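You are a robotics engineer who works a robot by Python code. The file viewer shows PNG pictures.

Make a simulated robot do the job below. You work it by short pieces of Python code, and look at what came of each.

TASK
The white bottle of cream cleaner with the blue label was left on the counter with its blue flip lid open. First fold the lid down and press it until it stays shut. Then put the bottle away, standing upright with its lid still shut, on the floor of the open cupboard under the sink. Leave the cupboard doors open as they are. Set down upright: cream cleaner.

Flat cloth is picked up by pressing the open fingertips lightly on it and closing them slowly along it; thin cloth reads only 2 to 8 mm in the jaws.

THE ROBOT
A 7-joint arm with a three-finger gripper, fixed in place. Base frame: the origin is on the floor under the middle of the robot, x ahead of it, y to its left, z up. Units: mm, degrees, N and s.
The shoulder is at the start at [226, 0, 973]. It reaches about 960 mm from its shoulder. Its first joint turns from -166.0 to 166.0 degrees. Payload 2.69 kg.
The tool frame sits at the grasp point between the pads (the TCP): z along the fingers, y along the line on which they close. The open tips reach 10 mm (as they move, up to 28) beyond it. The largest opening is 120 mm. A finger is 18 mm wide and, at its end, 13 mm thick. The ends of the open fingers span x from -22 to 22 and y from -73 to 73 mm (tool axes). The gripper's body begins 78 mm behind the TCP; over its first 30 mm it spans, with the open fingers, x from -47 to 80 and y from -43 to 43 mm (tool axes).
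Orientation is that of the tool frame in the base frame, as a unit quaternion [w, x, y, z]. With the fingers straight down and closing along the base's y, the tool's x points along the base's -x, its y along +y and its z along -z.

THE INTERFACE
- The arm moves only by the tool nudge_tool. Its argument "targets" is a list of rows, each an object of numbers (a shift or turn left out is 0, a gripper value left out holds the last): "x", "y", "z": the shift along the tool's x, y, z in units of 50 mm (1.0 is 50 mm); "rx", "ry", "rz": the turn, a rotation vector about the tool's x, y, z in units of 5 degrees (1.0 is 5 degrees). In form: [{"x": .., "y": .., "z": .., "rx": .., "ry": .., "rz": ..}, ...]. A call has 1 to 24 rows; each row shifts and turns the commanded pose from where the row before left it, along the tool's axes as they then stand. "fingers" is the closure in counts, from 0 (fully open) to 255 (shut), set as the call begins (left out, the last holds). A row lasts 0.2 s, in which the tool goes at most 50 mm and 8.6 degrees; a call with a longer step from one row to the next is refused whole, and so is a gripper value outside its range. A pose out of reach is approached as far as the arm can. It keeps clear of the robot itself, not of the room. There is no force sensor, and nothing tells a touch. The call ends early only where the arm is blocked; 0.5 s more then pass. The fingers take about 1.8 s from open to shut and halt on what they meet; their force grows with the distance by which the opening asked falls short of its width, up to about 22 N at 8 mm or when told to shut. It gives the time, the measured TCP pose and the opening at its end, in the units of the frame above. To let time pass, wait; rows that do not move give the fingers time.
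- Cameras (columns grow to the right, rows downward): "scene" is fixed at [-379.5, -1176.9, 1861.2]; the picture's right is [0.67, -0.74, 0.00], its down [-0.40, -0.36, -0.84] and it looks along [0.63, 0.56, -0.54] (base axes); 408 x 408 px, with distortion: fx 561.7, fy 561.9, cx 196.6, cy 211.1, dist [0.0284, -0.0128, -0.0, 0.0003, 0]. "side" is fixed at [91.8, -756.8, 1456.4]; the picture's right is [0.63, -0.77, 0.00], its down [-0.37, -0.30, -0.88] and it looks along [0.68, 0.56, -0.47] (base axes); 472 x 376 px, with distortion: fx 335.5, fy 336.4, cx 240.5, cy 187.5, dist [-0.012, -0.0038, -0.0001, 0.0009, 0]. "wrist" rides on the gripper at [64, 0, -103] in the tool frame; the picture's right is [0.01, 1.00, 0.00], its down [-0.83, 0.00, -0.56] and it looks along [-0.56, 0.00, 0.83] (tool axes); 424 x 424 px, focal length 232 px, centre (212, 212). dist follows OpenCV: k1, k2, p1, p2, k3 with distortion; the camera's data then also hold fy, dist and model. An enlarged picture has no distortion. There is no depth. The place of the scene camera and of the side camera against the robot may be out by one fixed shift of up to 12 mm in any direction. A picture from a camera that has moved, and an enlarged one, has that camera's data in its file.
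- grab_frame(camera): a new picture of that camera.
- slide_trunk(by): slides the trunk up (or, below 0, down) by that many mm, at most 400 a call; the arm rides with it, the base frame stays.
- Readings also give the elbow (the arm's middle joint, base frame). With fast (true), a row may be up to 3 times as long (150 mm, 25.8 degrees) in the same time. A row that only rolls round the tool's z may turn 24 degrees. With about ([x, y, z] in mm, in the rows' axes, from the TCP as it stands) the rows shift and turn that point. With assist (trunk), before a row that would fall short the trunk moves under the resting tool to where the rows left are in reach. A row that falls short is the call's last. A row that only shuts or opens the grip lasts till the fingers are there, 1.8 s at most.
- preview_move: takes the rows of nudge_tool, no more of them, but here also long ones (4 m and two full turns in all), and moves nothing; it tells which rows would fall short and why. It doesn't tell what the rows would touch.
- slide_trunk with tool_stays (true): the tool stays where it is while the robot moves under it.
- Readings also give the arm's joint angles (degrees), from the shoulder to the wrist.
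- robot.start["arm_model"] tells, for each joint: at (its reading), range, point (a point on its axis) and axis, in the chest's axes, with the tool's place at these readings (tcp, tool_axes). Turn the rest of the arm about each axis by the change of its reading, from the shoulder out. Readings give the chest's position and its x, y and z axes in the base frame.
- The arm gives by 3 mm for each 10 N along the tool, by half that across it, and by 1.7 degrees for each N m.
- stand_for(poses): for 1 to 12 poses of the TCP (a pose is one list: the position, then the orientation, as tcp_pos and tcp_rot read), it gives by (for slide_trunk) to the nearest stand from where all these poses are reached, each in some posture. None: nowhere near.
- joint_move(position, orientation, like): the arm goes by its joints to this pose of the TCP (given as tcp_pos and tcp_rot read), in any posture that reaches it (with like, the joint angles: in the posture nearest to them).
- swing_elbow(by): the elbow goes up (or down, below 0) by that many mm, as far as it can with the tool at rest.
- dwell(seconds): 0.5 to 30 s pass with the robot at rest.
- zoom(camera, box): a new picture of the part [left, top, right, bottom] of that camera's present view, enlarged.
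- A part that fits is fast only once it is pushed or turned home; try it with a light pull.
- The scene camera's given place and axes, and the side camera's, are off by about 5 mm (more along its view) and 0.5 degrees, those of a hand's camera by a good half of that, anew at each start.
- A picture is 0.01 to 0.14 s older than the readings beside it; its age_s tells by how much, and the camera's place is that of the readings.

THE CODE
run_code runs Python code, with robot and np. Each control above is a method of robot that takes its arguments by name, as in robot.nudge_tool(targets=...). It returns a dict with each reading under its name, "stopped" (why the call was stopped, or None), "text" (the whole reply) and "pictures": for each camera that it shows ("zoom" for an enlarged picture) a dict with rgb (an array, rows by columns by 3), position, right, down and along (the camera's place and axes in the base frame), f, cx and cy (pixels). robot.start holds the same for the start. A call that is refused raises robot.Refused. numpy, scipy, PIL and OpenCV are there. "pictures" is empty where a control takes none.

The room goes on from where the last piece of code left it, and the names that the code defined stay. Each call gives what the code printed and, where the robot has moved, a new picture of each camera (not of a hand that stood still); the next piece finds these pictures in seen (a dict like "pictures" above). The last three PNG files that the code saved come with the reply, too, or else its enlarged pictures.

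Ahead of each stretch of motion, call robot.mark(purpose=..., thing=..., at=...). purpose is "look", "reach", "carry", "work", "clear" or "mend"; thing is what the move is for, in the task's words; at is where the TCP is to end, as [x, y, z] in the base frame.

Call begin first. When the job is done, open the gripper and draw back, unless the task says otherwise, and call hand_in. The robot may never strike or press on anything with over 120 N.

Request:
begin()

```text
The code runs in /workdir/runs/start0.
time: 0.0
tcp_pos: [627.4, 27.0, 1102.0]
tcp_rot: [0.001, 0.0, 1.0, 0.0]
grip_width: 119.6
joint angles: [53.1, 119.4, -58.0, 94.0, -54.7, 115.2, -122.4]
elbow: [433.2, -224.8, 1168.0]
trunk travel left (down, up): [-550.0, 63.0]
chest position: [125.7, -0.1, 972.0]
chest axes: [[1.0, 0.0, 0.0], [0.0, 1.0, 0.0], [0.0, 0.0, 1.0]]
at 0 s; pictures: scene, wrist, side
```

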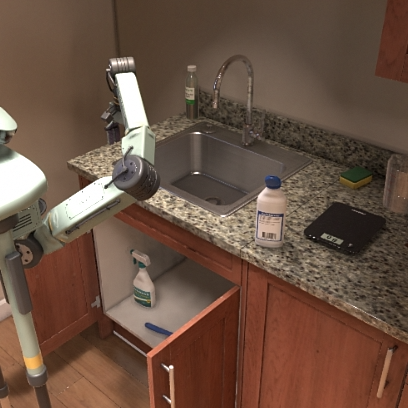

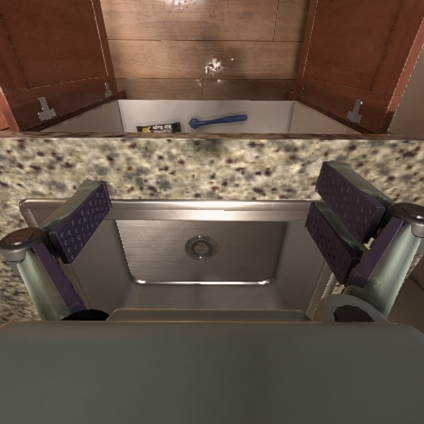

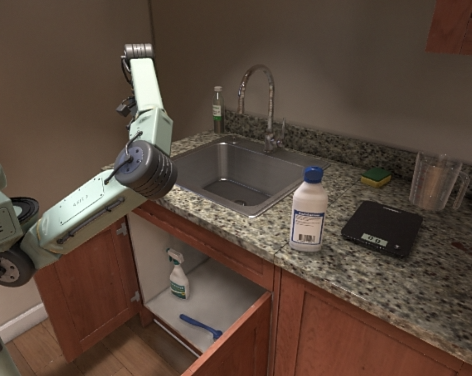

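```python
import pprint
print({k:(v if k not in('pictures',) else list(v)) for k,v in robot.start.items()})
from PIL import Image
def save(p,name): Image.fromarray(np.asarray(p['rgb']).astype(np.uint8)).save(name)
z1=robot.zoom(camera='side',box=[275,155,345,265])
print(z1['text']); print({k:v for k,v in z1['pictures']['zoom'].items() if k!='rgb'}, z1['pictures']['zoom']['rgb'].shape)
z2=robot.zoom(camera='scene',box=[235,170,305,255])
z3=robot.zoom(camera='side',box=[290,155,335,200])
```

```text
{'stopped': None, 'text': 'time: 0.0\ntcp_pos: [627.4, 27.0, 1102.0]\ntcp_rot: [0.001, 0.0, 1.0, 0.0]\ngrip_width: 119.6\njoint angles: [53.1, 119.4, -58.0, 94.0, -54.7, 115.2, -122.4]\nelbow: [433.2, -224.8, 1168.0]\ntrunk travel left (down, up): [-550.0, 63.0]\nchest position: [125.7, -0.1, 972.0]\nchest axes: [[1.0, 0.0, 0.0], [0.0, 1.0, 0.0], [0.0, 0.0, 1.0]]', 'time': 0.0, 'tcp_pos': [627.4, 27.0, 1102.0], 'tcp_rot': [0.001, 0.0, 1.0, 0.0], 'grip_width': 119.6, 'joint angles': [53.1, 119.4, -58.0, 94.0, -54.7, 115.2, -122.4], 'elbow': [433.2, -224.8, 1168.0], 'trunk travel left (down, up)': [-550.0, 63.0], 'chest position': [125.7, -0.1, 972.0], 'chest axes': [[1.0, 0.0, 0.0], [0.0, 1.0, 0.0], [0.0, 0.0, 1.0]], 'pictures': ['scene', 'wrist', 'side'], 'arm_model': {'at': [53.09, 119.42, -58.01, 94.01, -54.74, 115.16, -122.37], 'range': [[-164.0, 164.0], [-66.0, 124.0], [-147.0, 147.0], [2.0, 147.0], [-164.0, 164.0], [-115.0, 115.0], [-172.0, 172.0]], 'point': [[100.0, 0.0, 100.0], [100.0, 0.0, 0.0], [156.5, -75.2, 53.1], [306.7, -225.4, 193.1], [382.2, -160.1, 260.6], [500.7, 27.0, 364.9], [500.7, 27.1, 294.9]], 'axis': [[0.0, 0.0, -1.0], [-0.7996, -0.6005, 0.0], [0.523, -0.6965, 0.4913], [-0.6738, 0.015, 0.7387], [0.484, 0.7644, 0.426], [-0.8448, 0.535, -0.0001], [0.0006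, 0.0007, -1.0]], 'slides': [False, False, False, False, False, False, False], 'tcp': [500.8, 27.2, 129.5], 'tool_axes': [[-1.0, -0.0004, -0.0006], [-0.0004, 1.0, 0.0007], [0.0006, 0.0007, -1.0]]}}
3.43 times; it has an f, cx and cy of its own
{'position': array([  91.8, -756.8, 1456.4]), 'right': array([ 0.6333, -0.7739,  0.    ]), 'down': array([-0.3665, -0.2999, -0.8808]), 'along': array([ 0.6816,  0.5578, -0.4736]), 'f': 1150.0, 'cx': -2.6, 'cy': 111.0, 'age_s': 0.07} (376, 472, 3)
at 0 s; pictures: 002_zoom.png, 003_zoom.png, 004_zoom.png
```

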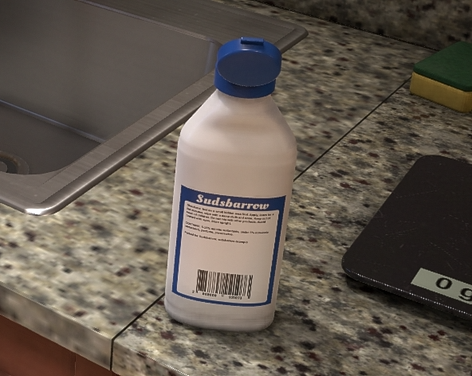

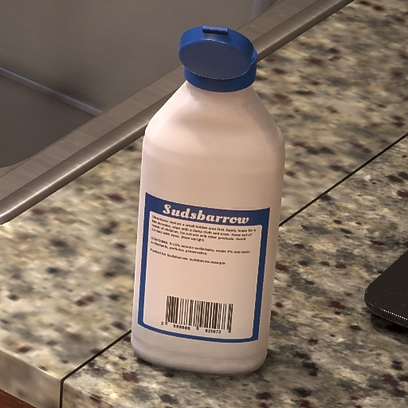

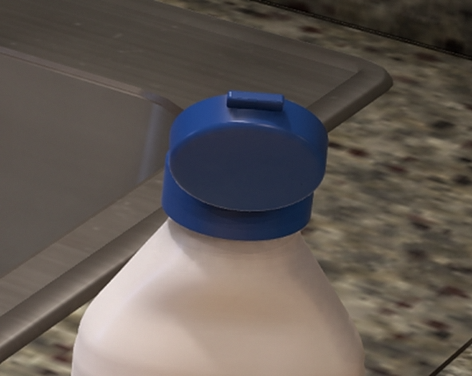

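```python
def zoom(cam,box,name):
    z=robot.zoom(camera=cam,box=box)['pictures']['zoom']; save(z,name); print(name,{k:v for k,v in z.items() if k!='rgb'}); return z
zs1=zoom('scene',[256,170,290,204],'a.png')
zs2=zoom('scene',[80,200,260,380],'b.png')
zs3=zoom('side',[110,200,290,376],'c.png')
```

```text
a.png {'position': array([ -379.5, -1176.9,  1861.2]), 'right': array([ 0.6681, -0.7441,  0.    ]), 'down': array([-0.4   , -0.3591, -0.8433]), 'along': array([ 0.6274,  0.5634, -0.5375]), 'f': 6746.5, 'cx': -713.4, 'cy': 492.7, 'age_s': 0.091}
b.png {'position': array([ -379.5, -1176.9,  1861.2]), 'right': array([ 0.6681, -0.7441,  0.    ]), 'down': array([-0.4   , -0.3591, -0.8433]), 'along': array([ 0.6274,  0.5634, -0.5375]), 'f': 1274.5, 'cx': 264.1, 'cy': 25.4, 'age_s': 0.091}
c.png {'position': array([  91.8, -756.8, 1456.4]), 'right': array([ 0.6333, -0.7739,  0.    ]), 'down': array([-0.3665, -0.2999, -0.8808]), 'along': array([ 0.6816,  0.5578, -0.4736]), 'f': 713.6, 'cx': 323.1, 'cy': -26.7, 'age_s': 0.07}
at 0 s; pictures: a.png, b.png, c.png
```

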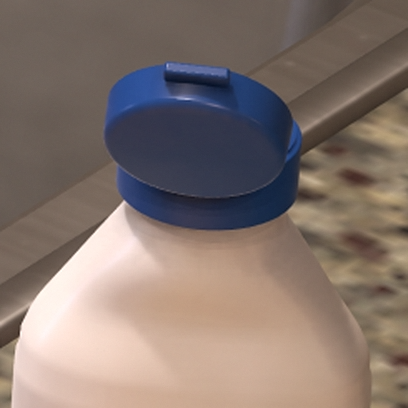

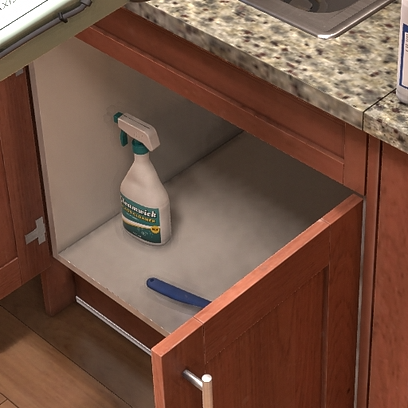

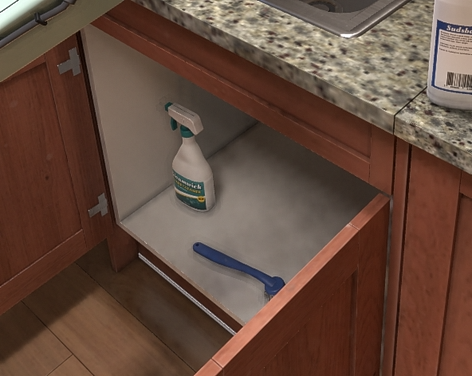

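```python
import cv2
from scipy.spatial.transform import Rotation as Rot
P0={c:robot.grab_frame(camera=c)['pictures'][c] for c in ['scene','side','wrist']}
for c in P0: print(c,{k:v for k,v in P0[c].items() if k!='rgb'})
def ray(p,u,v):
    fx=p['f']; fy=p.get('fy',fx)
    if p.get('dist') is not None:
        K=np.array([[fx,0,p['cx']],[0,fy,p['cy']],[0,0,1.]])
        x,y=cv2.undistortPoints(np.array([[[u,v]]],float),K,np.array(p['dist'],float))[0,0]
    else: x,y=(u-p['cx'])/fx,(v-p['cy'])/fy
    d=x*np.array(p['right'])+y*np.array(p['down'])+np.array(p['along'])
    return np.array(p['position'],float),d/np.linalg.norm(d)
def proj(p,X):
    X=np.atleast_2d(np.array(X,float))-p['position']
    c=np.stack([X@p['right'],X@p['down'],X@p['along']],1)
    fx=p['f']; fy=p.get('fy',fx)
    K=np.array([[fx,0,p['cx']],[0,fy,p['cy']],[0,0,1.]])
    d=np.array(p['dist'],float) if p.get('dist') is not None else np.zeros(5)
    return cv2.projectPoints(c,np.zeros(3),np.zeros(3),K,d)[0][:,0]
def onplane(p,u,v,ax,val):
    o,d=ray(p,u,v); return o+d*(val-o[ax])/d[ax]
def tri(*obs):
    A=np.zeros((3,3));b=np.zeros(3);rs=[ray(*o) for o in obs]
    for o,d in rs:
        M=np.eye(3)-np.outer(d,d);A+=M;b+=M@o
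    X=np.linalg.solve(A,b)
    return X.round(1),[round(float(np.linalg.norm(np.cross(X-o,d))),1) for o,d in rs]
zw1=zoom('wrist',[106,20,318,232],'a.png')
zw2=zoom('wrist',[0,60,160,220],'b.png')
zw3=zoom('wrist',[264,60,424,220],'c.png')
```

```text
scene {'position': array([ -379.5, -1176.9,  1861.2]), 'right': array([ 0.6681, -0.7441,  0.    ]), 'down': array([-0.4   , -0.3591, -0.8433]), 'along': array([ 0.6274,  0.5634, -0.5375]), 'f': 561.7, 'cx': 196.6, 'cy': 211.1, 'fy': 561.9, 'dist': array([ 0.0284, -0.0128, -0.    ,  0.0003,  0.    ]), 'model': 'radial', 'age_s': 0.091}
side {'position': array([  91.8, -756.8, 1456.4]), 'right': array([ 0.6333, -0.7739,  0.    ]), 'down': array([-0.3665, -0.2999, -0.8808]), 'along': array([ 0.6816,  0.5578, -0.4736]), 'f': 335.5, 'cx': 240.5, 'cy': 187.5, 'fy': 336.4, 'dist': array([-0.012 , -0.0038, -0.0001,  0.0009,  0.    ]), 'model': 'radial', 'age_s': 0.07}
wrist {'position': array([ 563.8,   26.9, 1205.2]), 'right': array([-6.4e-03,  1.0e+00,  2.0e-04]), 'down': array([0.8311, 0.0052, 0.556 ]), 'along': array([ 0.556 ,  0.0036, -0.8312]), 'f': 231.5, 'cx': 212.0, 'cy': 212.0, 'age_s': 0.026}
a.png {'position': array([ 563.8,   26.9, 1205.2]), 'right': array([-6.4e-03,  1.0e+00,  2.0e-04]), 'down': array([0.8311, 0.0052, 0.556 ]), 'along': array([ 0.556 ,  0.0036, -0.8312]), 'f': 462.9, 'cx': 212.0, 'cy': 384.0, 'age_s': 0.026}
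b.png {'position': array([ 563.8,   26.9, 1205.2]), 'right': array([-6.4e-03,  1.0e+00,  2.0e-04]), 'down': array([0.8311, 0.0052, 0.556 ]), 'along': array([ 0.556 ,  0.0036, -0.8312]), 'f': 613.3, 'cx': 561.8, 'cy': 402.8, 'age_s': 0.026}
c.png {'position': array([ 563.8,   26.9, 1205.2]), 'right': array([-6.4e-03,  1.0e+00,  2.0e-04]), 'down': array([0.8311, 0.0052, 0.556 ]), 'along': array([ 0.556 ,  0.0036, -0.8312]), 'f': 613.3, 'cx': -137.8, 'cy': 402.8, 'age_s': 0.026}
at 0 s; pictures: a.png, b.png, c.png
```

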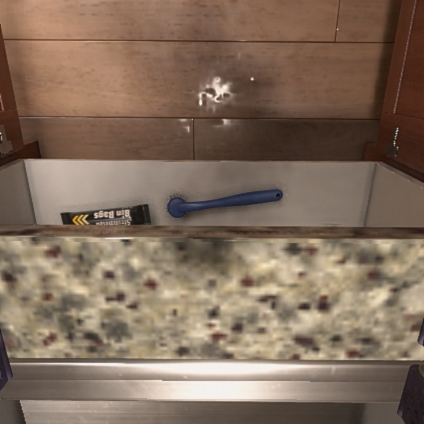

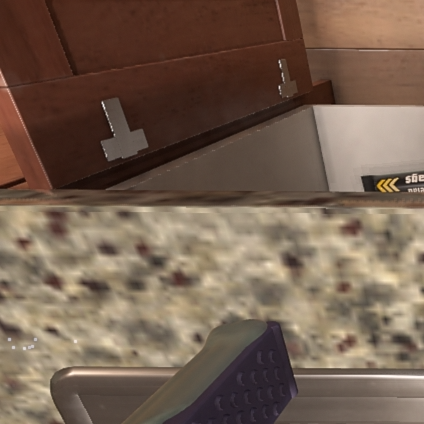

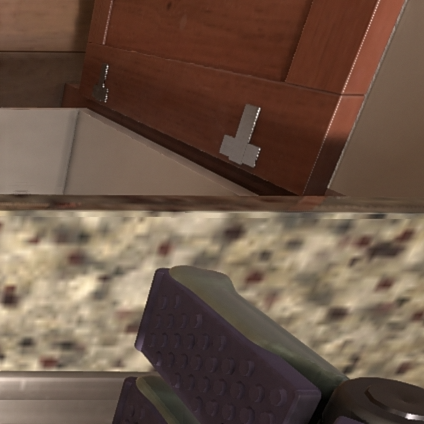

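```python
S=z1['pictures']['zoom']; C=z2['pictures']['zoom']; S3=z3['pictures']['zoom']
print('brush end',tri((zw1,277,194),(zs3,197,247),(zs2,152,283)))
print('brush head',tri((zw1,177,207),(zs3,276,284)))
print('floor corner +y',tri((zw1,377,162),(zs3,118,222),(zs2,55,255)))
print('sink corner',tri((zw2,58,372),(S,35,212)))
print('hinge up +y',tri((zw3,243,148),(zs3,73,62)))
print('hinge low +y',tri((zw3,103,88),(zs3,101,206),(zs2,39,232)))
print('tab',tri((S3,255,99),(zs1,197,72)))
print('seam', tri((S,112,341),(C,62,379)))
zq1=zoom('side',[225,190,305,270],'a.png')
zq2=zoom('scene',[200,195,280,275],'b.png')
zq3=zoom('wrist',[0,110,100,230],'c.png')
```

```text
brush end (array([778.5, 161.7, 166.4]), [6.6, 5.3, 11.9])
brush head (array([799.9, -47. , 186.4]), [3.5, 3.5])
floor corner +y (array([714.5, 363.8, 158.5]), [4.8, 5.3, 10.0])
sink corner (array([ 747.4, -257.6,  911. ]), [5.1, 5.1])
hinge up +y (array([675.8, 361.5, 633.3]), [0.8, 0.8])
hinge low +y (array([678.2, 359.2, 243.7]), [8.2, 4.7, 12.4])
tab (array([ 725.3, -453.9, 1140.7]), [1.3, 1.3])
seam (array([ 690.9, -384.3,  881.6]), [3.7, 3.7])
a.png {'position': array([  91.8, -756.8, 1456.4]), 'right': array([ 0.6333, -0.7739,  0.    ]), 'down': array([-0.3665, -0.2999, -0.8808]), 'along': array([ 0.6816,  0.5578, -0.4736]), 'f': 1580.9, 'cx': 120.6, 'cy': -11.8, 'age_s': 0.07}
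b.png {'position': array([ -379.5, -1176.9,  1861.2]), 'right': array([ 0.6681, -0.7441,  0.    ]), 'down': array([-0.4   , -0.3591, -0.8433]), 'along': array([ 0.6274,  0.5634, -0.5375]), 'f': 2865.3, 'cx': -17.2, 'cy': 82.1, 'age_s': 0.091}
c.png {'position': array([ 563.8,   26.9, 1205.2]), 'right': array([-6.4e-03,  1.0e+00,  2.0e-04]), 'down': array([0.8311, 0.0052, 0.556 ]), 'along': array([ 0.556 ,  0.0036, -0.8312]), 'f': 817.8, 'cx': 749.1, 'cy': 360.4, 'age_s': 0.026}
at 0 s; pictures: a.png, b.png, c.png
```

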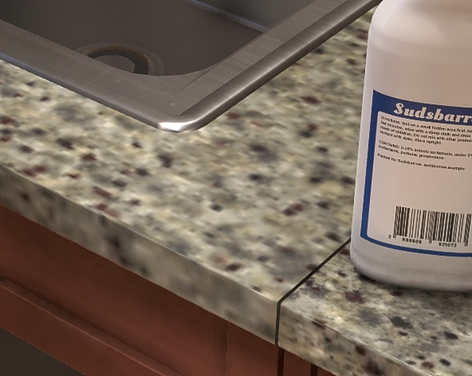

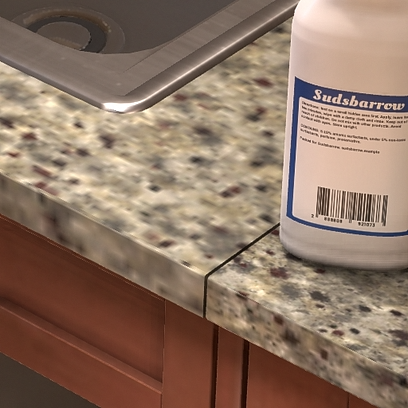

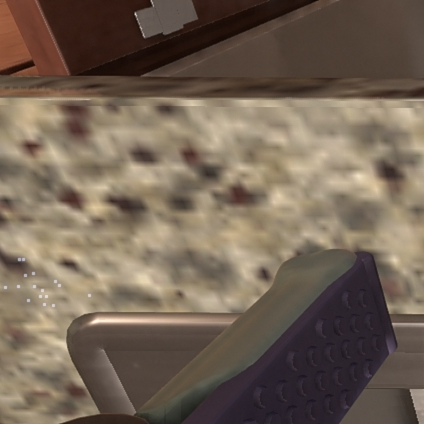

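```python
for z in (900,910,920,930):
    print(z,'edge wrist',onplane(zq3,200,97,2,z).round(),onplane(zw3,300,211,2,z).round(),'seam side',onplane(zq1,279,300,2,z).round(),'scene',onplane(zq2,206,276,2,z).round())
    print('   sink',onplane(zq3,76,320,2,z).round(),onplane(zq1,176,130,2,z).round(),onplane(zq2,115,111,2,z).round())
    print('   bottle L',onplane(S,166,308,2,z).round(),onplane(C,133,345,2,z).round(),'R',onplane(S,272,324,2,z).round(),onplane(C,265,362,2,z).round(),'mid',onplane(S,220,329,2,z).round(),onplane(C,198,372,2,z).round())
print(tri((zq3,76,320),(zq1,176,130)),tri((zq3,76,320),(zq2,115,111)))
zq4=zoom('side',[280,215,335,260],'a.png')
zq5=zoom('scene',[245,210,295,260],'b.png')
```

```text
900 edge wrist [ 652. -175.  900.] [652. 244. 900.] seam side [ 670. -395.  900.] scene [ 675. -399.  900.]
   sink [ 749. -264.  900.] [ 767. -250.  900.] [ 772. -252.  900.]
   bottle L [ 726. -407.  900.] [ 732. -409.  900.] R [ 760. -479.  900.] [ 772. -479.  900.] mid [ 730. -452.  900.] [ 736. -455.  900.]
910 edge wrist [ 649. -169.  910.] [649. 237. 910.] seam side [ 660. -401.  910.] scene [ 664. -407.  910.]
   sink [ 743. -255.  910.] [ 755. -259.  910.] [ 760. -262.  910.]
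   bottle L [ 714. -413.  910.] [ 721. -417.  910.] R [ 748. -484.  910.] [ 760. -487.  910.] mid [ 719. -457.  910.] [ 725. -463.  910.]
920 edge wrist [ 646. -162.  920.] [647. 230. 920.] seam side [ 649. -408.  920.] scene [ 653. -415.  920.]
   sink [ 737. -245.  920.] [ 743. -268.  920.] [ 748. -271.  920.]
   bottle L [ 703. -419.  920.] [ 709. -425.  920.] R [ 736. -489.  920.] [ 748. -494.  920.] mid [ 707. -463.  920.] [ 713. -470.  920.]
930 edge wrist [ 643. -155.  930.] [644. 223. 930.] seam side [ 639. -414.  930.] scene [ 642. -423.  930.]
   sink [ 730. -236.  930.] [ 731. -277.  930.] [ 736. -281.  930.]
   bottle L [ 692. -426.  930.] [ 698. -433.  930.] R [ 724. -494.  930.] [ 736. -501.  930.] mid [ 696. -468.  930.] [ 701. -478.  930.]
(array([ 748.6, -259.8,  909.3]), [5.0, 5.0]) (array([ 751.7, -262.6,  908.2]), [7.1, 7.1])
a.png {'position': array([  91.8, -756.8, 1456.4]), 'right': array([ 0.6333, -0.7739,  0.    ]), 'down': array([-0.3665, -0.2999, -0.8808]), 'along': array([ 0.6816,  0.5578, -0.4736]), 'f': 2808.2, 'cx': -325.1, 'cy': -229.6, 'age_s': 0.07}
b.png {'position': array([ -379.5, -1176.9,  1861.2]), 'right': array([ 0.6681, -0.7441,  0.    ]), 'down': array([-0.4   , -0.3591, -0.8433]), 'along': array([ 0.6274,  0.5634, -0.5375]), 'f': 4583.5, 'cx': -394.6, 'cy': 9.1, 'age_s': 0.091}
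at 0 s; pictures: a.png, b.png
```

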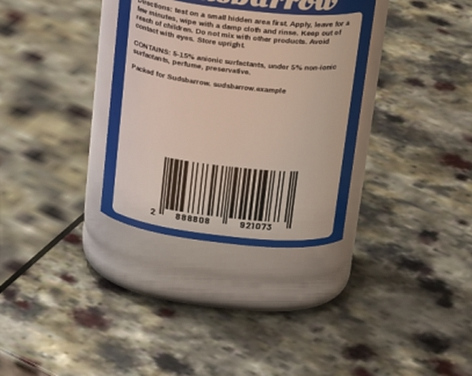

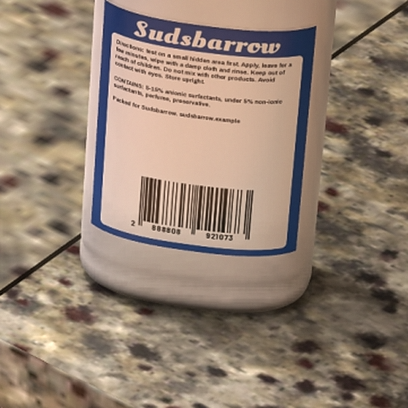

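```python
def hd(p,a,b,z):
    A=onplane(p,*a,2,z);B=onplane(p,*b,2,z);d=B-A
    return A.round(),B.round(),round(np.degrees(np.arctan2(d[1],d[0])),1),round(np.linalg.norm(d),1)
print('tab',hd(S3,(228,92),(283,96),1142),hd(zs1,(166,64),(229,70),1142))
print('label top',hd(S,(181,185),(285,196),1020),hd(C,(146,193),(276,209),1020))
print('label bot',hd(zq4,(101,211),(342,242),930),hd(zq5,(91,224),(297,252),930))
print('barcode',hd(zq4,(166,157),(295,169),955),hd(zq5,(142,176),(255,189),955))
for z in (150,160,170):
    print(z,'floor front',onplane(zw1,25,160,2,z).round(),onplane(zw1,377,162,2,z).round(),onplane(zs3,118,222,2,z).round(),onplane(zs3,243,325,2,z).round(),onplane(zs2,55,255,2,z).round())
z=162
print('spray',onplane(zs3,195,200,2,z).round(),'far vis',onplane(zs3,258,123,2,z).round(),onplane(zs3,380,194,2,z).round())
print('bags',onplane(zw1,62,212,2,z+30).round(),onplane(zw1,148,205,2,z+30).round())
print('brush',onplane(zw1,177,207,2,z+20).round(),onplane(zw1,280,194,2,z+8).round())
print('door R top',onplane(zs3,385,195,0,680).round(),onplane(zs2,358,197,0,680).round(), tri((zs2,152,352),(P0['side'],0,0)) if 0 else '')
for z in (690,705,720): print(z,onplane(zs2,358,197,2,z).round(),onplane(zs2,152,350,2,z).round(),onplane(zs2,162,357,2,z).round())
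print('rail bottom',onplane(zs3,90,22,0,690).round(),onplane(zs3,370,183,0,690).round())
r=robot.preview_move(targets=[{'x':-1,'y':-3,'z':-1},{'y':-3,'ry':-3}]); print(r)
```

```text
tab (array([ 724., -446., 1142.]), array([ 731., -458., 1142.]), np.float64(-60.9), np.float64(14.4)) (array([ 720., -450., 1142.]), array([ 727., -462., 1142.]), np.float64(-59.5), np.float64(13.8))
label top (array([ 717., -415., 1020.]), array([ 750., -480., 1020.]), np.float64(-62.3), np.float64(72.7)) (array([ 720., -419., 1020.]), array([ 756., -485., 1020.]), np.float64(-61.3), np.float64(75.3))
label bot (array([ 711., -418.,  930.]), array([ 744., -483.,  930.]), np.float64(-62.9), np.float64(72.3)) (array([ 717., -422.,  930.]), array([ 751., -486.,  930.]), np.float64(-61.6), np.float64(72.4))
barcode (array([ 717., -436.,  955.]), array([ 736., -468.,  955.]), np.float64(-59.8), np.float64(38.0)) (array([ 723., -438.,  955.]), array([ 742., -472.,  955.]), np.float64(-59.8), np.float64(39.2))
150 floor front [ 714. -359.  150.] [713. 371. 150.] [714. 374. 150.] [711. -42. 150.] [727. 364. 150.]
160 floor front [ 712. -356.  160.] [712. 367. 160.] [709. 365. 160.] [706. -47. 160.] [720. 355. 160.]
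170 floor front [ 711. -352.  170.] [710. 364. 170.] [705. 357. 170.] [701. -53. 170.] [714. 346. 170.]
spray [867. 277. 162.] far vis [1167.  355.  162.] [1165.  -57.  162.]
bags [ 807. -288.  192.] [ 792. -105.  192.]
brush [798. -46. 182.] [773. 172. 170.]
door R top [ 680. -381.  751.] [ 680. -394.  754.] 
690 [ 741. -349.  690.] [ 347. -340.  690.] [ 347. -357.  690.]
705 [ 726. -360.  705.] [ 338. -351.  705.] [ 338. -368.  705.]
720 [ 712. -370.  720.] [ 329. -362.  720.] [ 329. -378.  720.]
rail bottom [690. 294. 746.] [ 690. -350.  745.]
{'stopped': None, 'text': 'would fall short: row 1, 2 (row 1: joint 2, 6 at its end (1 is at the shoulder); short by 85.0 mm and 1.0 degrees; another posture of the arm reaches the last pose; with assist the robot looks for a place from which the rows are in reach)', 'would fall short': 'row 1, 2 (row 1: joint 2, 6 at its end (1 is at the shoulder); short by 85.0 mm and 1.0 degrees; another posture of the arm reaches the last pose; with assist the robot looks for a place from which the rows are in reach)', 'pictures': {}}
at 0 s; pictures: scene, wrist, side
```

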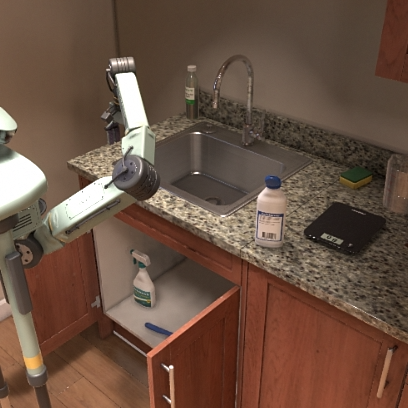

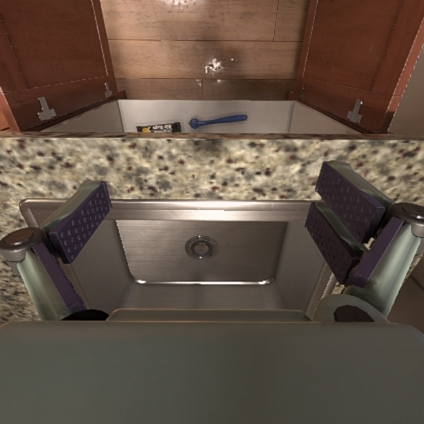

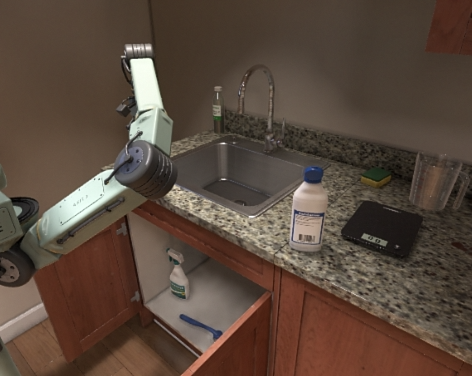

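```python
from scipy.interpolate import CubicSpline, PchipInterpolator
from scipy.spatial.transform import Slerp, RotationSpline
def Rq(q): return Rot.from_quat([q[1],q[2],q[3],q[0]])
def qR(R): q=R.as_quat(); return [float(q[3]),float(q[0]),float(q[1]),float(q[2])]
def ori(yaw,pitch):
    a,p=np.radians([yaw,pitch])
    z=np.array([np.cos(p)*np.cos(a),np.cos(p)*np.sin(a),-np.sin(p)])
    x=-np.array([np.sin(p)*np.cos(a),np.sin(p)*np.sin(a),np.cos(p)])
    return Rot.from_matrix(np.stack([x,np.cross(z,x),z],1))
cur=[np.array(robot.start['tcp_pos'],float),Rq(robot.start['tcp_rot'])]
last=robot.start
def rows_of(poses,start=None):
    p,R=start or cur; out=[]
    for q,Q in poses:
        s=R.inv().apply(np.array(q)-p)/50; r=np.degrees((R.inv()*Q).as_rotvec())/5
        out.append(dict(zip(['x','y','z','rx','ry','rz'],[round(float(v),5) for v in list(s)+list(r)]))); p,R=np.array(q),Q
    return out
def path(wps,step=40,astep=7,start=None,ease=True,n=None):
    W=[tuple(start or cur)]+[(np.array(p,float),R) for p,R in wps]
    d=[max(np.linalg.norm(W[i+1][0]-W[i][0])/step,np.degrees((W[i][1].inv()*W[i+1][1]).magnitude())/astep,1e-3) for i in range(len(W)-1)]
    t=np.r_[0,np.cumsum(d)]
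    ps=PchipInterpolator(t,np.array([w[0] for w in W])) if len(W)>2 else (lambda s: W[0][0]+np.outer(s/t[-1],W[1][0]-W[0][0]))
    rs=Slerp(t,Rot.concatenate([w[1] for w in W]))
    N=n or int(np.ceil(t[-1]))+(2 if ease else 0)
    w=np.ones(N)
    if ease and N>=4: w[0]=w[-1]=0.35; w[1]=w[-2]=0.75
    s=np.clip(np.cumsum(w)/w.sum()*t[-1],0,t[-1])
    return list(zip(ps(s),[rs(x) for x in s]))
def chk(rows): return len(rows),round(max(50*np.linalg.norm([r['x'],r['y'],r['z']]) for r in rows),1),round(max(5*np.linalg.norm([r['rx'],r['ry'],r['rz']]) for r in rows),1)
def go(poses,**kw):
    global cur,last
    r=robot.nudge_tool(targets=rows_of(poses),**kw); last=r
    print(r['text'])
    cur=[np.array(poses[-1][0]),poses[-1][1]]
    print('err',(np.array(r['tcp_pos'])-cur[0]).round(1),np.degrees((cur[1].inv()*Rq(r['tcp_rot'])).as_rotvec()).round(2),'stopped',r['stopped'])
    return r
AM=robot.start['arm_model']
def fk(q,chest):
    pts=np.array(AM['point']+[AM['tcp']],float); ax=np.array(AM['axis'],float); R=Rot.from_matrix(np.array(AM['tool_axes']).T)
    for i in range(7):
        G=Rot.from_rotvec(ax[i]/np.linalg.norm(ax[i])*np.radians(q[i]-AM['at'][i]))
        pts[i+1:]=G.apply(pts[i+1:]-pts[i])+pts[i]
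        if i<6: ax[i+1:]=G.apply(ax[i+1:])
        R=G*R
    return pts+np.array(chest),ax,R
LIM=np.array(AM['range'])
def ik(q,p,R,chest,it=30):
    q=np.array(q,float)
    for _ in range(it):
        pts,ax,Rc=fk(q,chest)
        e=np.r_[(p-pts[-1])/200,(R*Rc.inv()).as_rotvec()]
        if np.linalg.norm(e)<1e-4: break
        J=np.array([np.r_[np.cross(ax[i],pts[-1]-pts[i])/200,ax[i]] for i in range(7)]).T
        dq=J.T@np.linalg.solve(J@J.T+1e-4*np.eye(6),e)
        q=np.clip(q+np.degrees(dq),LIM[:,0]-.3,LIM[:,1]+.3)
    return q,np.linalg.norm(e)*200,pts
def sim(poses,q=None,chest=None,every=3):
    q=q if q is not None else last['joint angles']; chest=chest if chest is not None else last['chest position']
    for i,(p,R) in enumerate(poses):
        q,e,pts=ik(q,p,R,chest)
        if i%every==0 or i==len(poses)-1: print(i,p.round(),q.round(),'e',round(e,1),'elbow',pts[3].round(),'wrist',pts[5].round())
    return q
yaw=-61; U=np.array([np.sin(np.radians(61)),np.cos(np.radians(61)),0]); Wd=np.array([U[1],-U[0],0]); Z=np.array([0,0,1.])
B=np.array([748,-440,0.])
RL=ori(yaw,62)
stand=B-85*U-25*Wd+Z*1180
pp=path([([610,-250,1150],ori(-40,70)),(stand,RL)])
print(chk(rows_of(pp))); q=sim(pp)
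print(robot.preview_move(targets=rows_of(pp))['text'])
q=sim(path([(B+Z*1155,RL)],start=pp[-1]),q)
q=sim(path([(B-110*Wd+Z*1110,ori(yaw,40)),(B+Z*1030,ori(yaw,30))],start=(B+Z*1155,RL)),q)
```

```text
(15, np.float64(38.6), np.float64(6.0))
0 [ 625.   14. 1104.] [  55.  119.  -57.   95.  -55.  115. -122.] e 0.0 elbow [ 423. -233. 1166.] wrist [ 621.   15. 1340.]
3 [ 613.  -89. 1123.] [  71.  120.  -52.   97.  -60.  115. -121.] e 0.0 elbow [ 351. -277. 1168.] wrist [ 583.  -73. 1356.]
6 [ 610. -200. 1142.] [  82.  118.  -50.   95.  -70.  115. -122.] e 0.0 elbow [ 294. -300. 1162.] wrist [ 556. -161. 1368.]
9 [ 616. -311. 1159.] [  87.  118.  -54.   86.  -80.  112. -127.] e 0.0 elbow [ 271. -305. 1161.] wrist [ 554. -246. 1377.]
12 [ 647. -420. 1175.] [  81.  121.  -63.   66.  -91.  108. -135.] e 0.0 elbow [ 302. -293. 1170.] wrist [ 590. -331. 1385.]
14 [ 662. -459. 1180.] [  76.  122.  -67.   55.  -95.  105. -138.] e 0.0 elbow [ 328. -283. 1173.] wrist [ 608. -363. 1388.]
would fall short: row 5, 6, 7, 8, 9, 10 (row 5: the arm would meet the robot's body; short by 32.0 mm and 5.0 degrees; another posture of the arm reaches the last pose; with assist the robot looks for a place from which the rows are in reach)
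0 [ 671. -457. 1177.] [  75.  122.  -68.   54.  -96.  105. -138.] e 0.0 elbow [ 336. -280. 1172.] wrist [ 617. -361. 1385.]
3 [ 739. -442. 1158.] [  62.  121.  -74.   43. -100.  103. -139.] e 0.0 elbow [ 398. -252. 1165.] wrist [ 685. -345. 1366.]
4 [ 748. -440. 1155.] [  60.  121.  -75.   40. -100.  102. -139.] e 0.0 elbow [ 408. -246. 1164.] wrist [ 694. -343. 1363.]
0 [ 738. -422. 1152.] [  66.  120.  -72.   54.  -99.  102. -132.] e 0.0 elbow [ 379. -267. 1163.] wrist [ 681. -319. 1355.]
3 [ 695. -345. 1116.] [  85.  119.  -67.   98. -105.   97. -105.] e 0.0 elbow [ 287. -304. 1159.] wrist [ 611. -193. 1274.]
6 [ 721. -391. 1057.] [  86.  114.  -76.  103. -119.   88.  -99.] e 0.0 elbow [ 283. -321. 1128.] wrist [ 625. -218. 1185.]
8 [ 748. -440. 1030.] [  84.  111.  -82.   97. -127.   81. -101.] e 0.0 elbow [ 296. -328. 1106.] wrist [ 649. -262. 1148.]
at 0 s; pictures: scene, wrist, side
```

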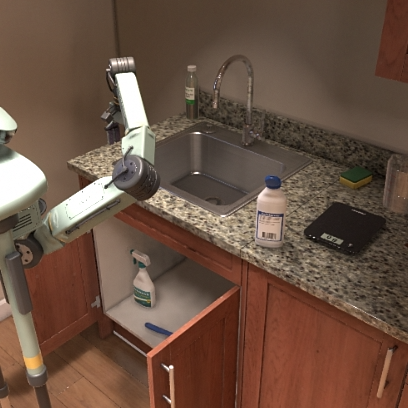

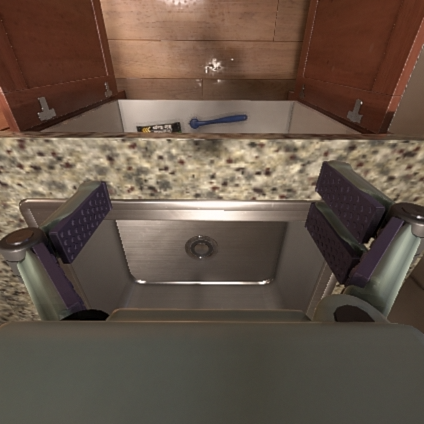

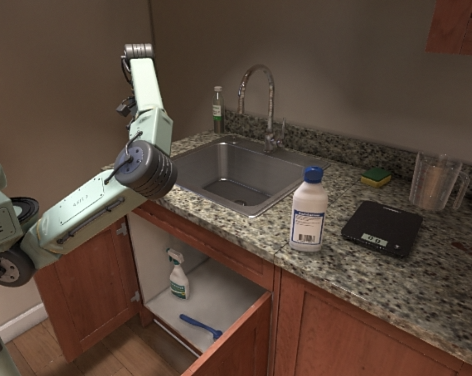

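```python
def pv(pp):
    rows=rows_of(pp)
    return robot.preview_move(targets=rows)['text']
for pitch in (62,55,45):
  for mid,mo in (([660,-230,1140],ori(-35,(pitch+90)/2-10)),([680,-230,1130],ori(-30,pitch)),([650,-250,1130],ori(-30,pitch-5))):
    RL=ori(yaw,pitch)
    pp=path([(mid,mo),(B-85*U-25*Wd+Z*1170,RL)])
    pp2=pp+[(B-50*U+Z*1150,RL),(B+Z*1160,RL),(B+10*U+Z*1140,RL)]
    print(pitch,mid,len(pp),pv(pp2))
```

```text
62 [660, -230, 1140] 15 every row is in reach
62 [680, -230, 1130] 15 every row is in reach
62 [650, -250, 1130] 15 every row is in reach
55 [660, -230, 1140] 15 every row is in reach
55 [680, -230, 1130] 15 every row is in reach
55 [650, -250, 1130] 15 every row is in reach
45 [660, -230, 1140] 15 every row is in reach
45 [680, -230, 1130] 16 every row is in reach
45 [650, -250, 1130] 16 every row is in reach
at 0 s; pictures: scene, wrist, side
```

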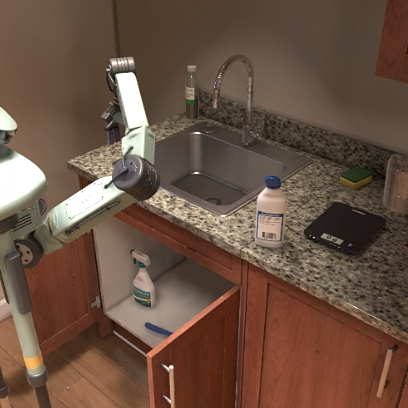

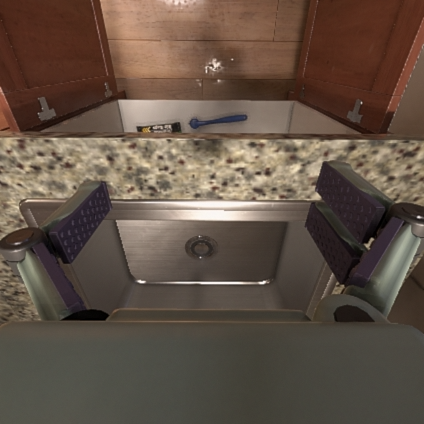

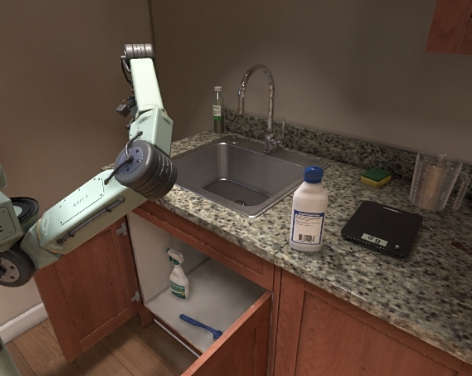

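```python
RL=ori(yaw,62)
base=[([660,-230,1140],ori(-35,66)),(B-85*U-25*Wd+Z*1170,RL),(B-50*U+Z*1150,RL),(B+Z*1160,RL),(B+10*U+Z*1140,RL),(B+Z*1170,RL)]
for pg in (40,35,30,25):
    g=[(B-50*Wd+Z*1130,ori(yaw,48)),(B-30*Wd+Z*1060,ori(yaw,pg)),(B+Z*1035,ori(yaw,pg)),(B+Z*1075,ori(yaw,pg))]
    print(pg,pv(base+g))
    g2=g+[([680,-250,1080],ori(-40,pg)),([600,-60,1070],ori(-10,pg))]
    print('  ',pv(base+g2))
for pg in (35,25):
  for x in (560,900):
    print(pg,x,robot.stand_for(poses=[[x,40,285]+qR(ori(0,pg))])['text'])
```

```text
40 every row is in reach
   every row is in reach
35 every row is in reach
   every row is in reach
30 every row is in reach
   every row is in reach
25 every row is in reach
   would fall short: row 12 (row 12: joint 4 at its end (1 is at the shoulder); short by 32.0 mm and 5.0 degrees; the last pose is in reach with the trunk moved by -50.0 mm; with assist the robot looks for a place from which the rows are in reach)
35 560 by: None
35 900 by: -400.0
25 560 by: None
25 900 by: -200.0
at 0 s; pictures: scene, wrist, side
```

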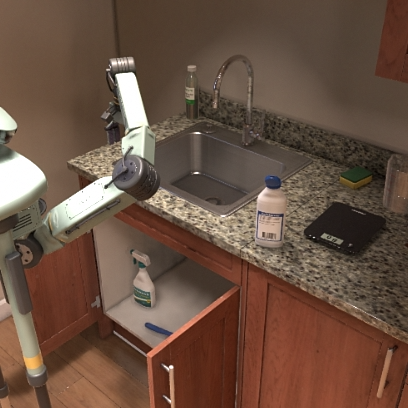

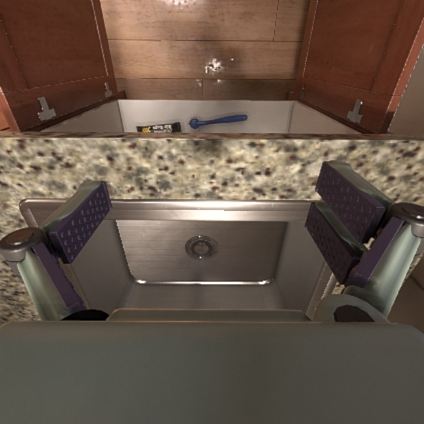

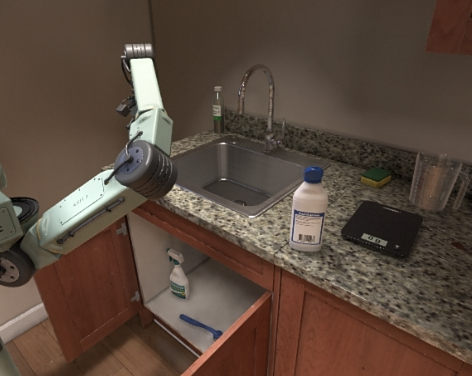

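```python
RL=ori(yaw,62)
full=path([([660,-230,1140],ori(-35,66)),(B-85*U-25*Wd+Z*1170,RL)])
for i,(p,R) in enumerate(full): print(i,p.round())
stop1=(np.array([661,-350,1157.]),ori(-51,63))
pp=path([([655,-200,1135],ori(-32,68)),stop1])
print(chk(rows_of(pp)),pv(pp))
robot.mark(purpose='reach',thing='blue flip lid of the cream cleaner',at=[float(v) for v in (B-85*U-25*Wd+Z*1170).round()])
r=go(pp,fingers=255)
```

```text
0 [ 630.   14. 1104.]
1 [ 635.  -13. 1108.]
2 [ 641.  -50. 1114.]
3 [ 647.  -86. 1119.]
4 [ 652. -123. 1125.]
5 [ 656. -160. 1130.]
6 [ 659. -197. 1135.]
7 [ 660. -233. 1140.]
8 [ 660. -270. 1146.]
9 [ 661. -307. 1151.]
10 [ 661. -344. 1155.]
11 [ 661. -381. 1160.]
12 [ 661. -418. 1165.]
13 [ 662. -446. 1168.]
14 [ 662. -459. 1170.]
(12, np.float64(37.6), np.float64(6.3)) every row is in reach
time: 2.9
tcp_pos: [658.2, -351.6, 1156.9]
tcp_rot: [0.209, 0.419, 0.878, -0.099]
grip_width: 0.0
joint angles: [79.3, 114.1, -54.1, 78.9, -94.7, 113.1, -127.5]
elbow: [317.6, -308.1, 1138.7]
joints allow a turn about the tool's z of: [300.0, -40.0]
trunk travel left (down, up): [-550.0, 63.0]
chest position: [125.5, -0.0, 974.1]
chest axes: [[1.0, 0.0, -0.0002], [0.0, 1.0, 0.0], [0.0002, 0.0, 1.0]]
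err [-2.8 -1.6 -0.1] [-0.06  0.26  0.04] stopped None
at 3 s; pictures: scene, wrist, side
```

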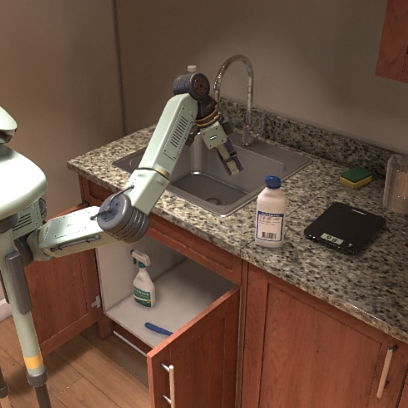

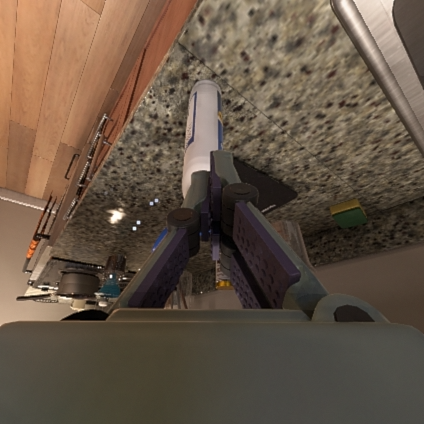

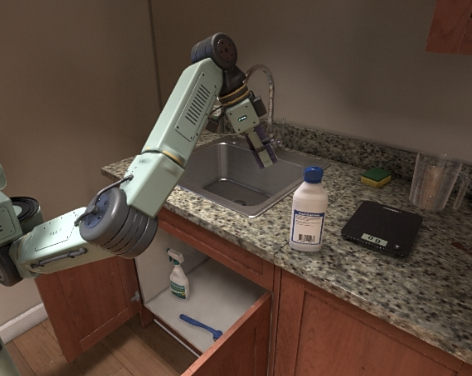

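```python
w1=seen['wrist']; print({k:v for k,v in w1.items() if k!='rgb'})
w1z=zoom('wrist',[110,65,310,265],'a.png')
f1=zoom('side',[235,125,295,185],'b.png')
f2=zoom('scene',[210,140,260,190],'c.png')
def T(pt,r=None):
    r=r or last; return np.array(r['tcp_pos'])+Rq(r['tcp_rot']).apply(pt)
pts=[[22,0,28],[22,13,28],[-22,0,28],[-22,13,28],[9,-13,28],[-9,-13,28],[9,0,28],[-9,0,28]]
print(proj(f1,T(pts)).round()); print(proj(f2,T(pts)).round());print(proj(w1z,T(pts)).round())
```

```text
{'position': array([ 594.9, -270.9, 1219.2]), 'right': array([ 0.7757,  0.6311, -0.0012]), 'down': array([ 0.3102, -0.3798,  0.8715]), 'along': array([ 0.5496, -0.6764, -0.4904]), 'f': 231.5, 'cx': 212.0, 'cy': 212.0, 'age_s': 0.027}
a.png {'position': array([ 594.9, -270.9, 1219.2]), 'right': array([ 0.7757,  0.6311, -0.0012]), 'down': array([ 0.3102, -0.3798,  0.8715]), 'along': array([ 0.5496, -0.6764, -0.4904]), 'f': 490.7, 'cx': 216.2, 'cy': 311.6, 'age_s': 0.027}
b.png {'position': array([  91.8, -756.8, 1456.4]), 'right': array([ 0.6333, -0.7739,  0.    ]), 'down': array([-0.3665, -0.2999, -0.8808]), 'along': array([ 0.6816,  0.5578, -0.4736]), 'f': 2110.0, 'cx': 81.7, 'cy': 391.9, 'age_s': 0.104}
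c.png {'position': array([ -379.5, -1176.9,  1861.2]), 'right': array([ 0.6681, -0.7441,  0.    ]), 'down': array([-0.4   , -0.3591, -0.8433]), 'along': array([ 0.6274,  0.5634, -0.5375]), 'f': 4583.5, 'cx': -109.2, 'cy': 579.7, 'age_s': 0.059}
[[186. 297.]
 [185. 282.]
 [296. 248.]
 [293. 233.]
 [220. 298.]
 [266. 278.]
 [218. 283.]
 [263. 263.]]
[[109. 312.]
 [110. 293.]
 [231. 263.]
 [230. 244.]
 [145. 317.]
 [195. 297.]
 [145. 298.]
 [195. 277.]]
[[210. 170.]
 [259. 170.]
 [211. 307.]
 [252. 307.]
 [164. 215.]
 [167. 271.]
 [210. 215.]
 [210. 271.]]
at 3 s; pictures: a.png, b.png, c.png
```

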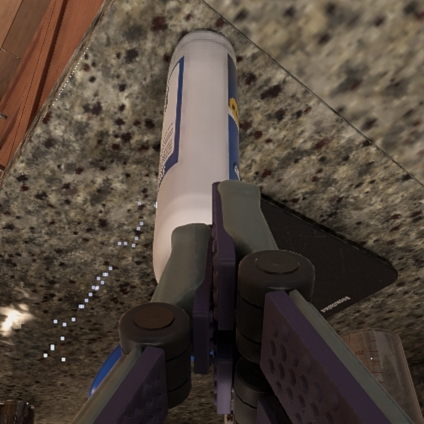

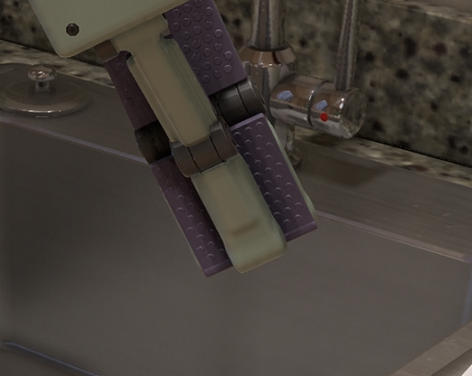

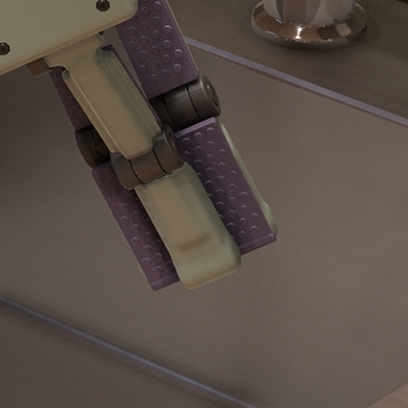

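```python
from scipy.optimize import least_squares
from PIL import ImageDraw
def shift_for(p,X,uv):
    o,d=ray(p,*uv); v=X-o; return v-d*(v@d)
offs={}
offs['side']=(shift_for(f1,T([22,0,28]),(207,277))+shift_for(f1,T([-22,0,28]),(317,228)))/2
offs['scene']=(shift_for(f2,T([22,0,28]),(154,290))+shift_for(f2,T([-22,0,28]),(277,239)))/2
ow=shift_for(w1z,T([22,0,28]),(213,181)); owt=Rq(last['tcp_rot']).inv().apply(ow)
print(offs,ow,owt)
def fix(p,k,r=None):
    q=dict(p); q['position']=np.array(p['position'])+(offs[k] if k in offs else Rq((r or last)['tcp_rot']).apply(owt)); return q
S3c=fix(S3,'side'); zs1c=fix(zs1,'scene'); w1c=fix(w1z,'wrist'); Sc=fix(S,'side')
# vertical centre plane of the bottle from wrist
def az(p,u,v):
    o,d=ray(p,u,v); return np.arctan2(d[1],d[0])
aw=[(az(w1c,*a)+az(w1c,*b))/2 for a,b in (((161,150),(239,150)),((167,80),(237,80)))]
print(np.degrees(aw))
a_s=(az(S3c,163,205)+az(S3c,312,215))/2; a_c=(az(zs1c,118,185)+az(zs1c,299,185))/2
def inter(o1,a1,o2,a2):
    d1=np.array([np.cos(a1),np.sin(a1)]);d2=np.array([np.cos(a2),np.sin(a2)])
    t=np.linalg.solve(np.stack([d1,-d2],1),o2[:2]-o1[:2]); return o1[:2]+t[0]*d1
print(inter(w1c['position'],np.mean(aw),S3c['position'],a_s),inter(w1c['position'],np.mean(aw),zs1c['position'],a_c))
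```

```text
{'side': array([-6.59890509,  4.25263949, -6.82300696]), 'scene': array([-11.8588655 ,   9.17832507,  -7.12467375])} [-1.92156824  1.09089205 -2.10402553] [ 2.78328997 -0.80973666  0.95237433]
[-53.56610542 -53.51293533]
[ 722.6978577  -445.36797483] [ 722.46762907 -445.05638945]
at 3 s; pictures: none, as the robot has not moved
```

```python
w1f=fix(w1,'wrist')
w1s=zoom('wrist',[150,10,250,110],'a.png'); w1s=fix(w1s,'wrist')
w1k=zoom('wrist',[310,0,424,114],'b.png')
w1l=zoom('wrist',[140,200,230,290],'c.png')
for z in (900,910,920,930):
    print(z,'seam wrist',onplane(w1f,178,42,2,z).round(),onplane(w1c,424,190,2,z).round(),'side',onplane(fix(zq1,'side'),279,300,2,z).round(),'scene',onplane(fix(zq2,'scene'),206,276,2,z).round(),'bottle end',onplane(w1c,203,31,2,z).round(),'label mid',onplane(Sc,220,329,2,z).round())
```

```text
a.png {'position': array([ 594.9, -270.9, 1219.2]), 'right': array([ 0.7757,  0.6311, -0.0012]), 'down': array([ 0.3102, -0.3798,  0.8715]), 'along': array([ 0.5496, -0.6764, -0.4904]), 'f': 981.4, 'cx': 262.9, 'cy': 856.5, 'age_s': 0.027}
b.png {'position': array([ 594.9, -270.9, 1219.2]), 'right': array([ 0.7757,  0.6311, -0.0012]), 'down': array([ 0.3102, -0.3798,  0.8715]), 'along': array([ 0.5496, -0.6764, -0.4904]), 'f': 860.8, 'cx': -364.5, 'cy': 788.5, 'age_s': 0.027}
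c.png {'position': array([ 594.9, -270.9, 1219.2]), 'right': array([ 0.7757,  0.6311, -0.0012]), 'down': array([ 0.3102, -0.3798,  0.8715]), 'along': array([ 0.5496, -0.6764, -0.4904]), 'f': 1090.4, 'cx': 339.2, 'cy': 56.5, 'age_s': 0.027}
900 seam wrist [ 651. -407.  900.] [ 952. -411.  900.] side [ 656. -395.  900.] scene [ 655. -396.  900.] bottle end [ 706. -423.  900.] label mid [ 716. -451.  900.]
910 seam wrist [ 649. -403.  910.] [ 941. -407.  910.] side [ 646. -402.  910.] scene [ 645. -404.  910.] bottle end [ 702. -418.  910.] label mid [ 704. -457.  910.]
920 seam wrist [ 648. -399.  920.] [ 930. -402.  920.] side [ 636. -408.  920.] scene [ 634. -412.  920.] bottle end [ 699. -413.  920.] label mid [ 693. -462.  920.]
930 seam wrist [ 646. -394.  930.] [ 918. -398.  930.] side [ 625. -415.  930.] scene [ 623. -420.  930.] bottle end [ 695. -408.  930.] label mid [ 681. -468.  930.]
at 3 s; pictures: a.png, b.png, c.png
```

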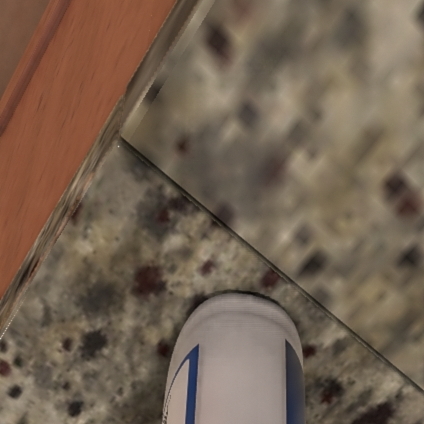

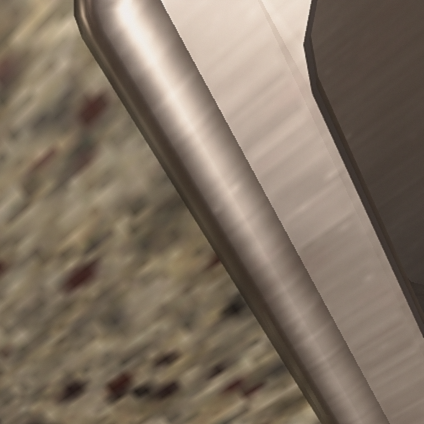

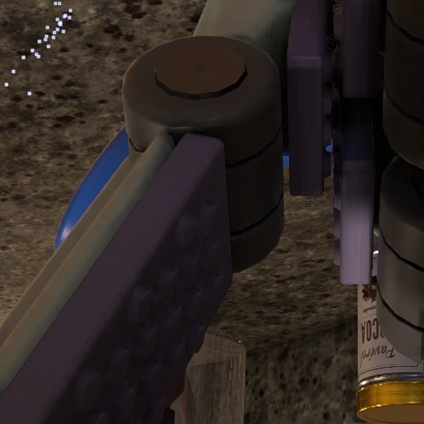

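```python
ang=np.linspace(0,2*np.pi,360)
def capmodel(v):
    cx,cy,zh,r,t,th,yw,hb,ho=v
    w=np.array([np.cos(np.radians(yw)),np.sin(np.radians(yw)),0]); u=np.array([-w[1],w[0],0]); c=np.array([cx,cy,zh])
    th=np.radians(th); ea=u*np.cos(th)+Z*np.sin(th); eb=-u*np.sin(th)+Z*np.cos(th); H=c-u*(r+ho)
    circ=lambda o,e1,e2: o+r*(np.outer(np.cos(ang),e1)+np.outer(np.sin(ang),e2))
    return dict(top=circ(H+ea*(r+ho)+eb*t,ea,w),under=circ(H+ea*(r+ho),ea,w),ctop=circ(c,u,w),cbot=circ(c-Z*hb,u,w))
def cres(v,obs):
    m=capmodel(v); out=[]
    for p,k,pts in obs:
        c=proj(p,m[k]); s=np.linalg.norm(m[k][0]-p['position'])/p['f']
        for q in pts:
            i=np.argmin(np.linalg.norm(c-q,axis=1)); i=min(max(i,1),358); tg=c[i+1]-c[i-1]; tg/=np.linalg.norm(tg)
            out.append(s*(tg[0]*(q[1]-c[i][1])-tg[1]*(q[0]-c[i][0])))
    return np.array(out)
def overlay(p,v,name,sc=2):
    im=Image.fromarray(np.asarray(p['rgb']).astype(np.uint8)); im=im.resize((im.width*sc,im.height*sc),Image.LANCZOS); d=ImageDraw.Draw(im)
    for k,c in capmodel(v).items():
        for x,y in (proj(p,c)[::5]+.5)*sc: d.ellipse([x-1,y-1,x+1,y+1],fill={'top':'red','under':'yellow','ctop':'lime','cbot':'cyan'}[k])
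    im.save(name)
obs=[(S3c,'top',[(169,160),(247,124),(323,170),(245,211),(195,133),(300,139),(195,197),(300,200)]),
     (S3c,'under',[(171,128),(200,102),(305,107),(327,135)]),
     (S3c,'cbot',[(240,240),(163,208),(311,220),(195,233),(285,236)]),
     (zs1c,'top',[(105,135),(190,99),(287,160),(205,197),(135,103),(250,118),(140,179),(260,190)]),
     (zs1c,'under',[(109,93),(135,72),(262,84),(291,115)]),
     (zs1c,'cbot',[(208,229),(119,192),(297,200),(160,222),(260,223)]),
     (zs1c,'ctop',[(300,135),(285,165)])]
v0=np.array([722.6,-445.3,1112,20.5,12,120,-61,14,0])
f=lambda v:np.r_[cres(v,obs),(v[0]-722.6)*1,(v[1]+445.3)*.3,(v[8])*.2]
sol=least_squares(f,v0,diff_step=None,x_scale=1); print(sol.x.round(1),np.abs(sol.fun).max().round(2))
vfit=sol.x
overlay(S3c,vfit,'a.png');overlay(zs1c,vfit,'b.png');overlay(fix(w1l,'wrist'),vfit,'c.png')
```

```text
[ 722.6 -445.1 1115.9   20.     8.4  118.9  -62.4   16.3    1.3] 2.34
at 3 s; pictures: a.png, b.png, c.png
```

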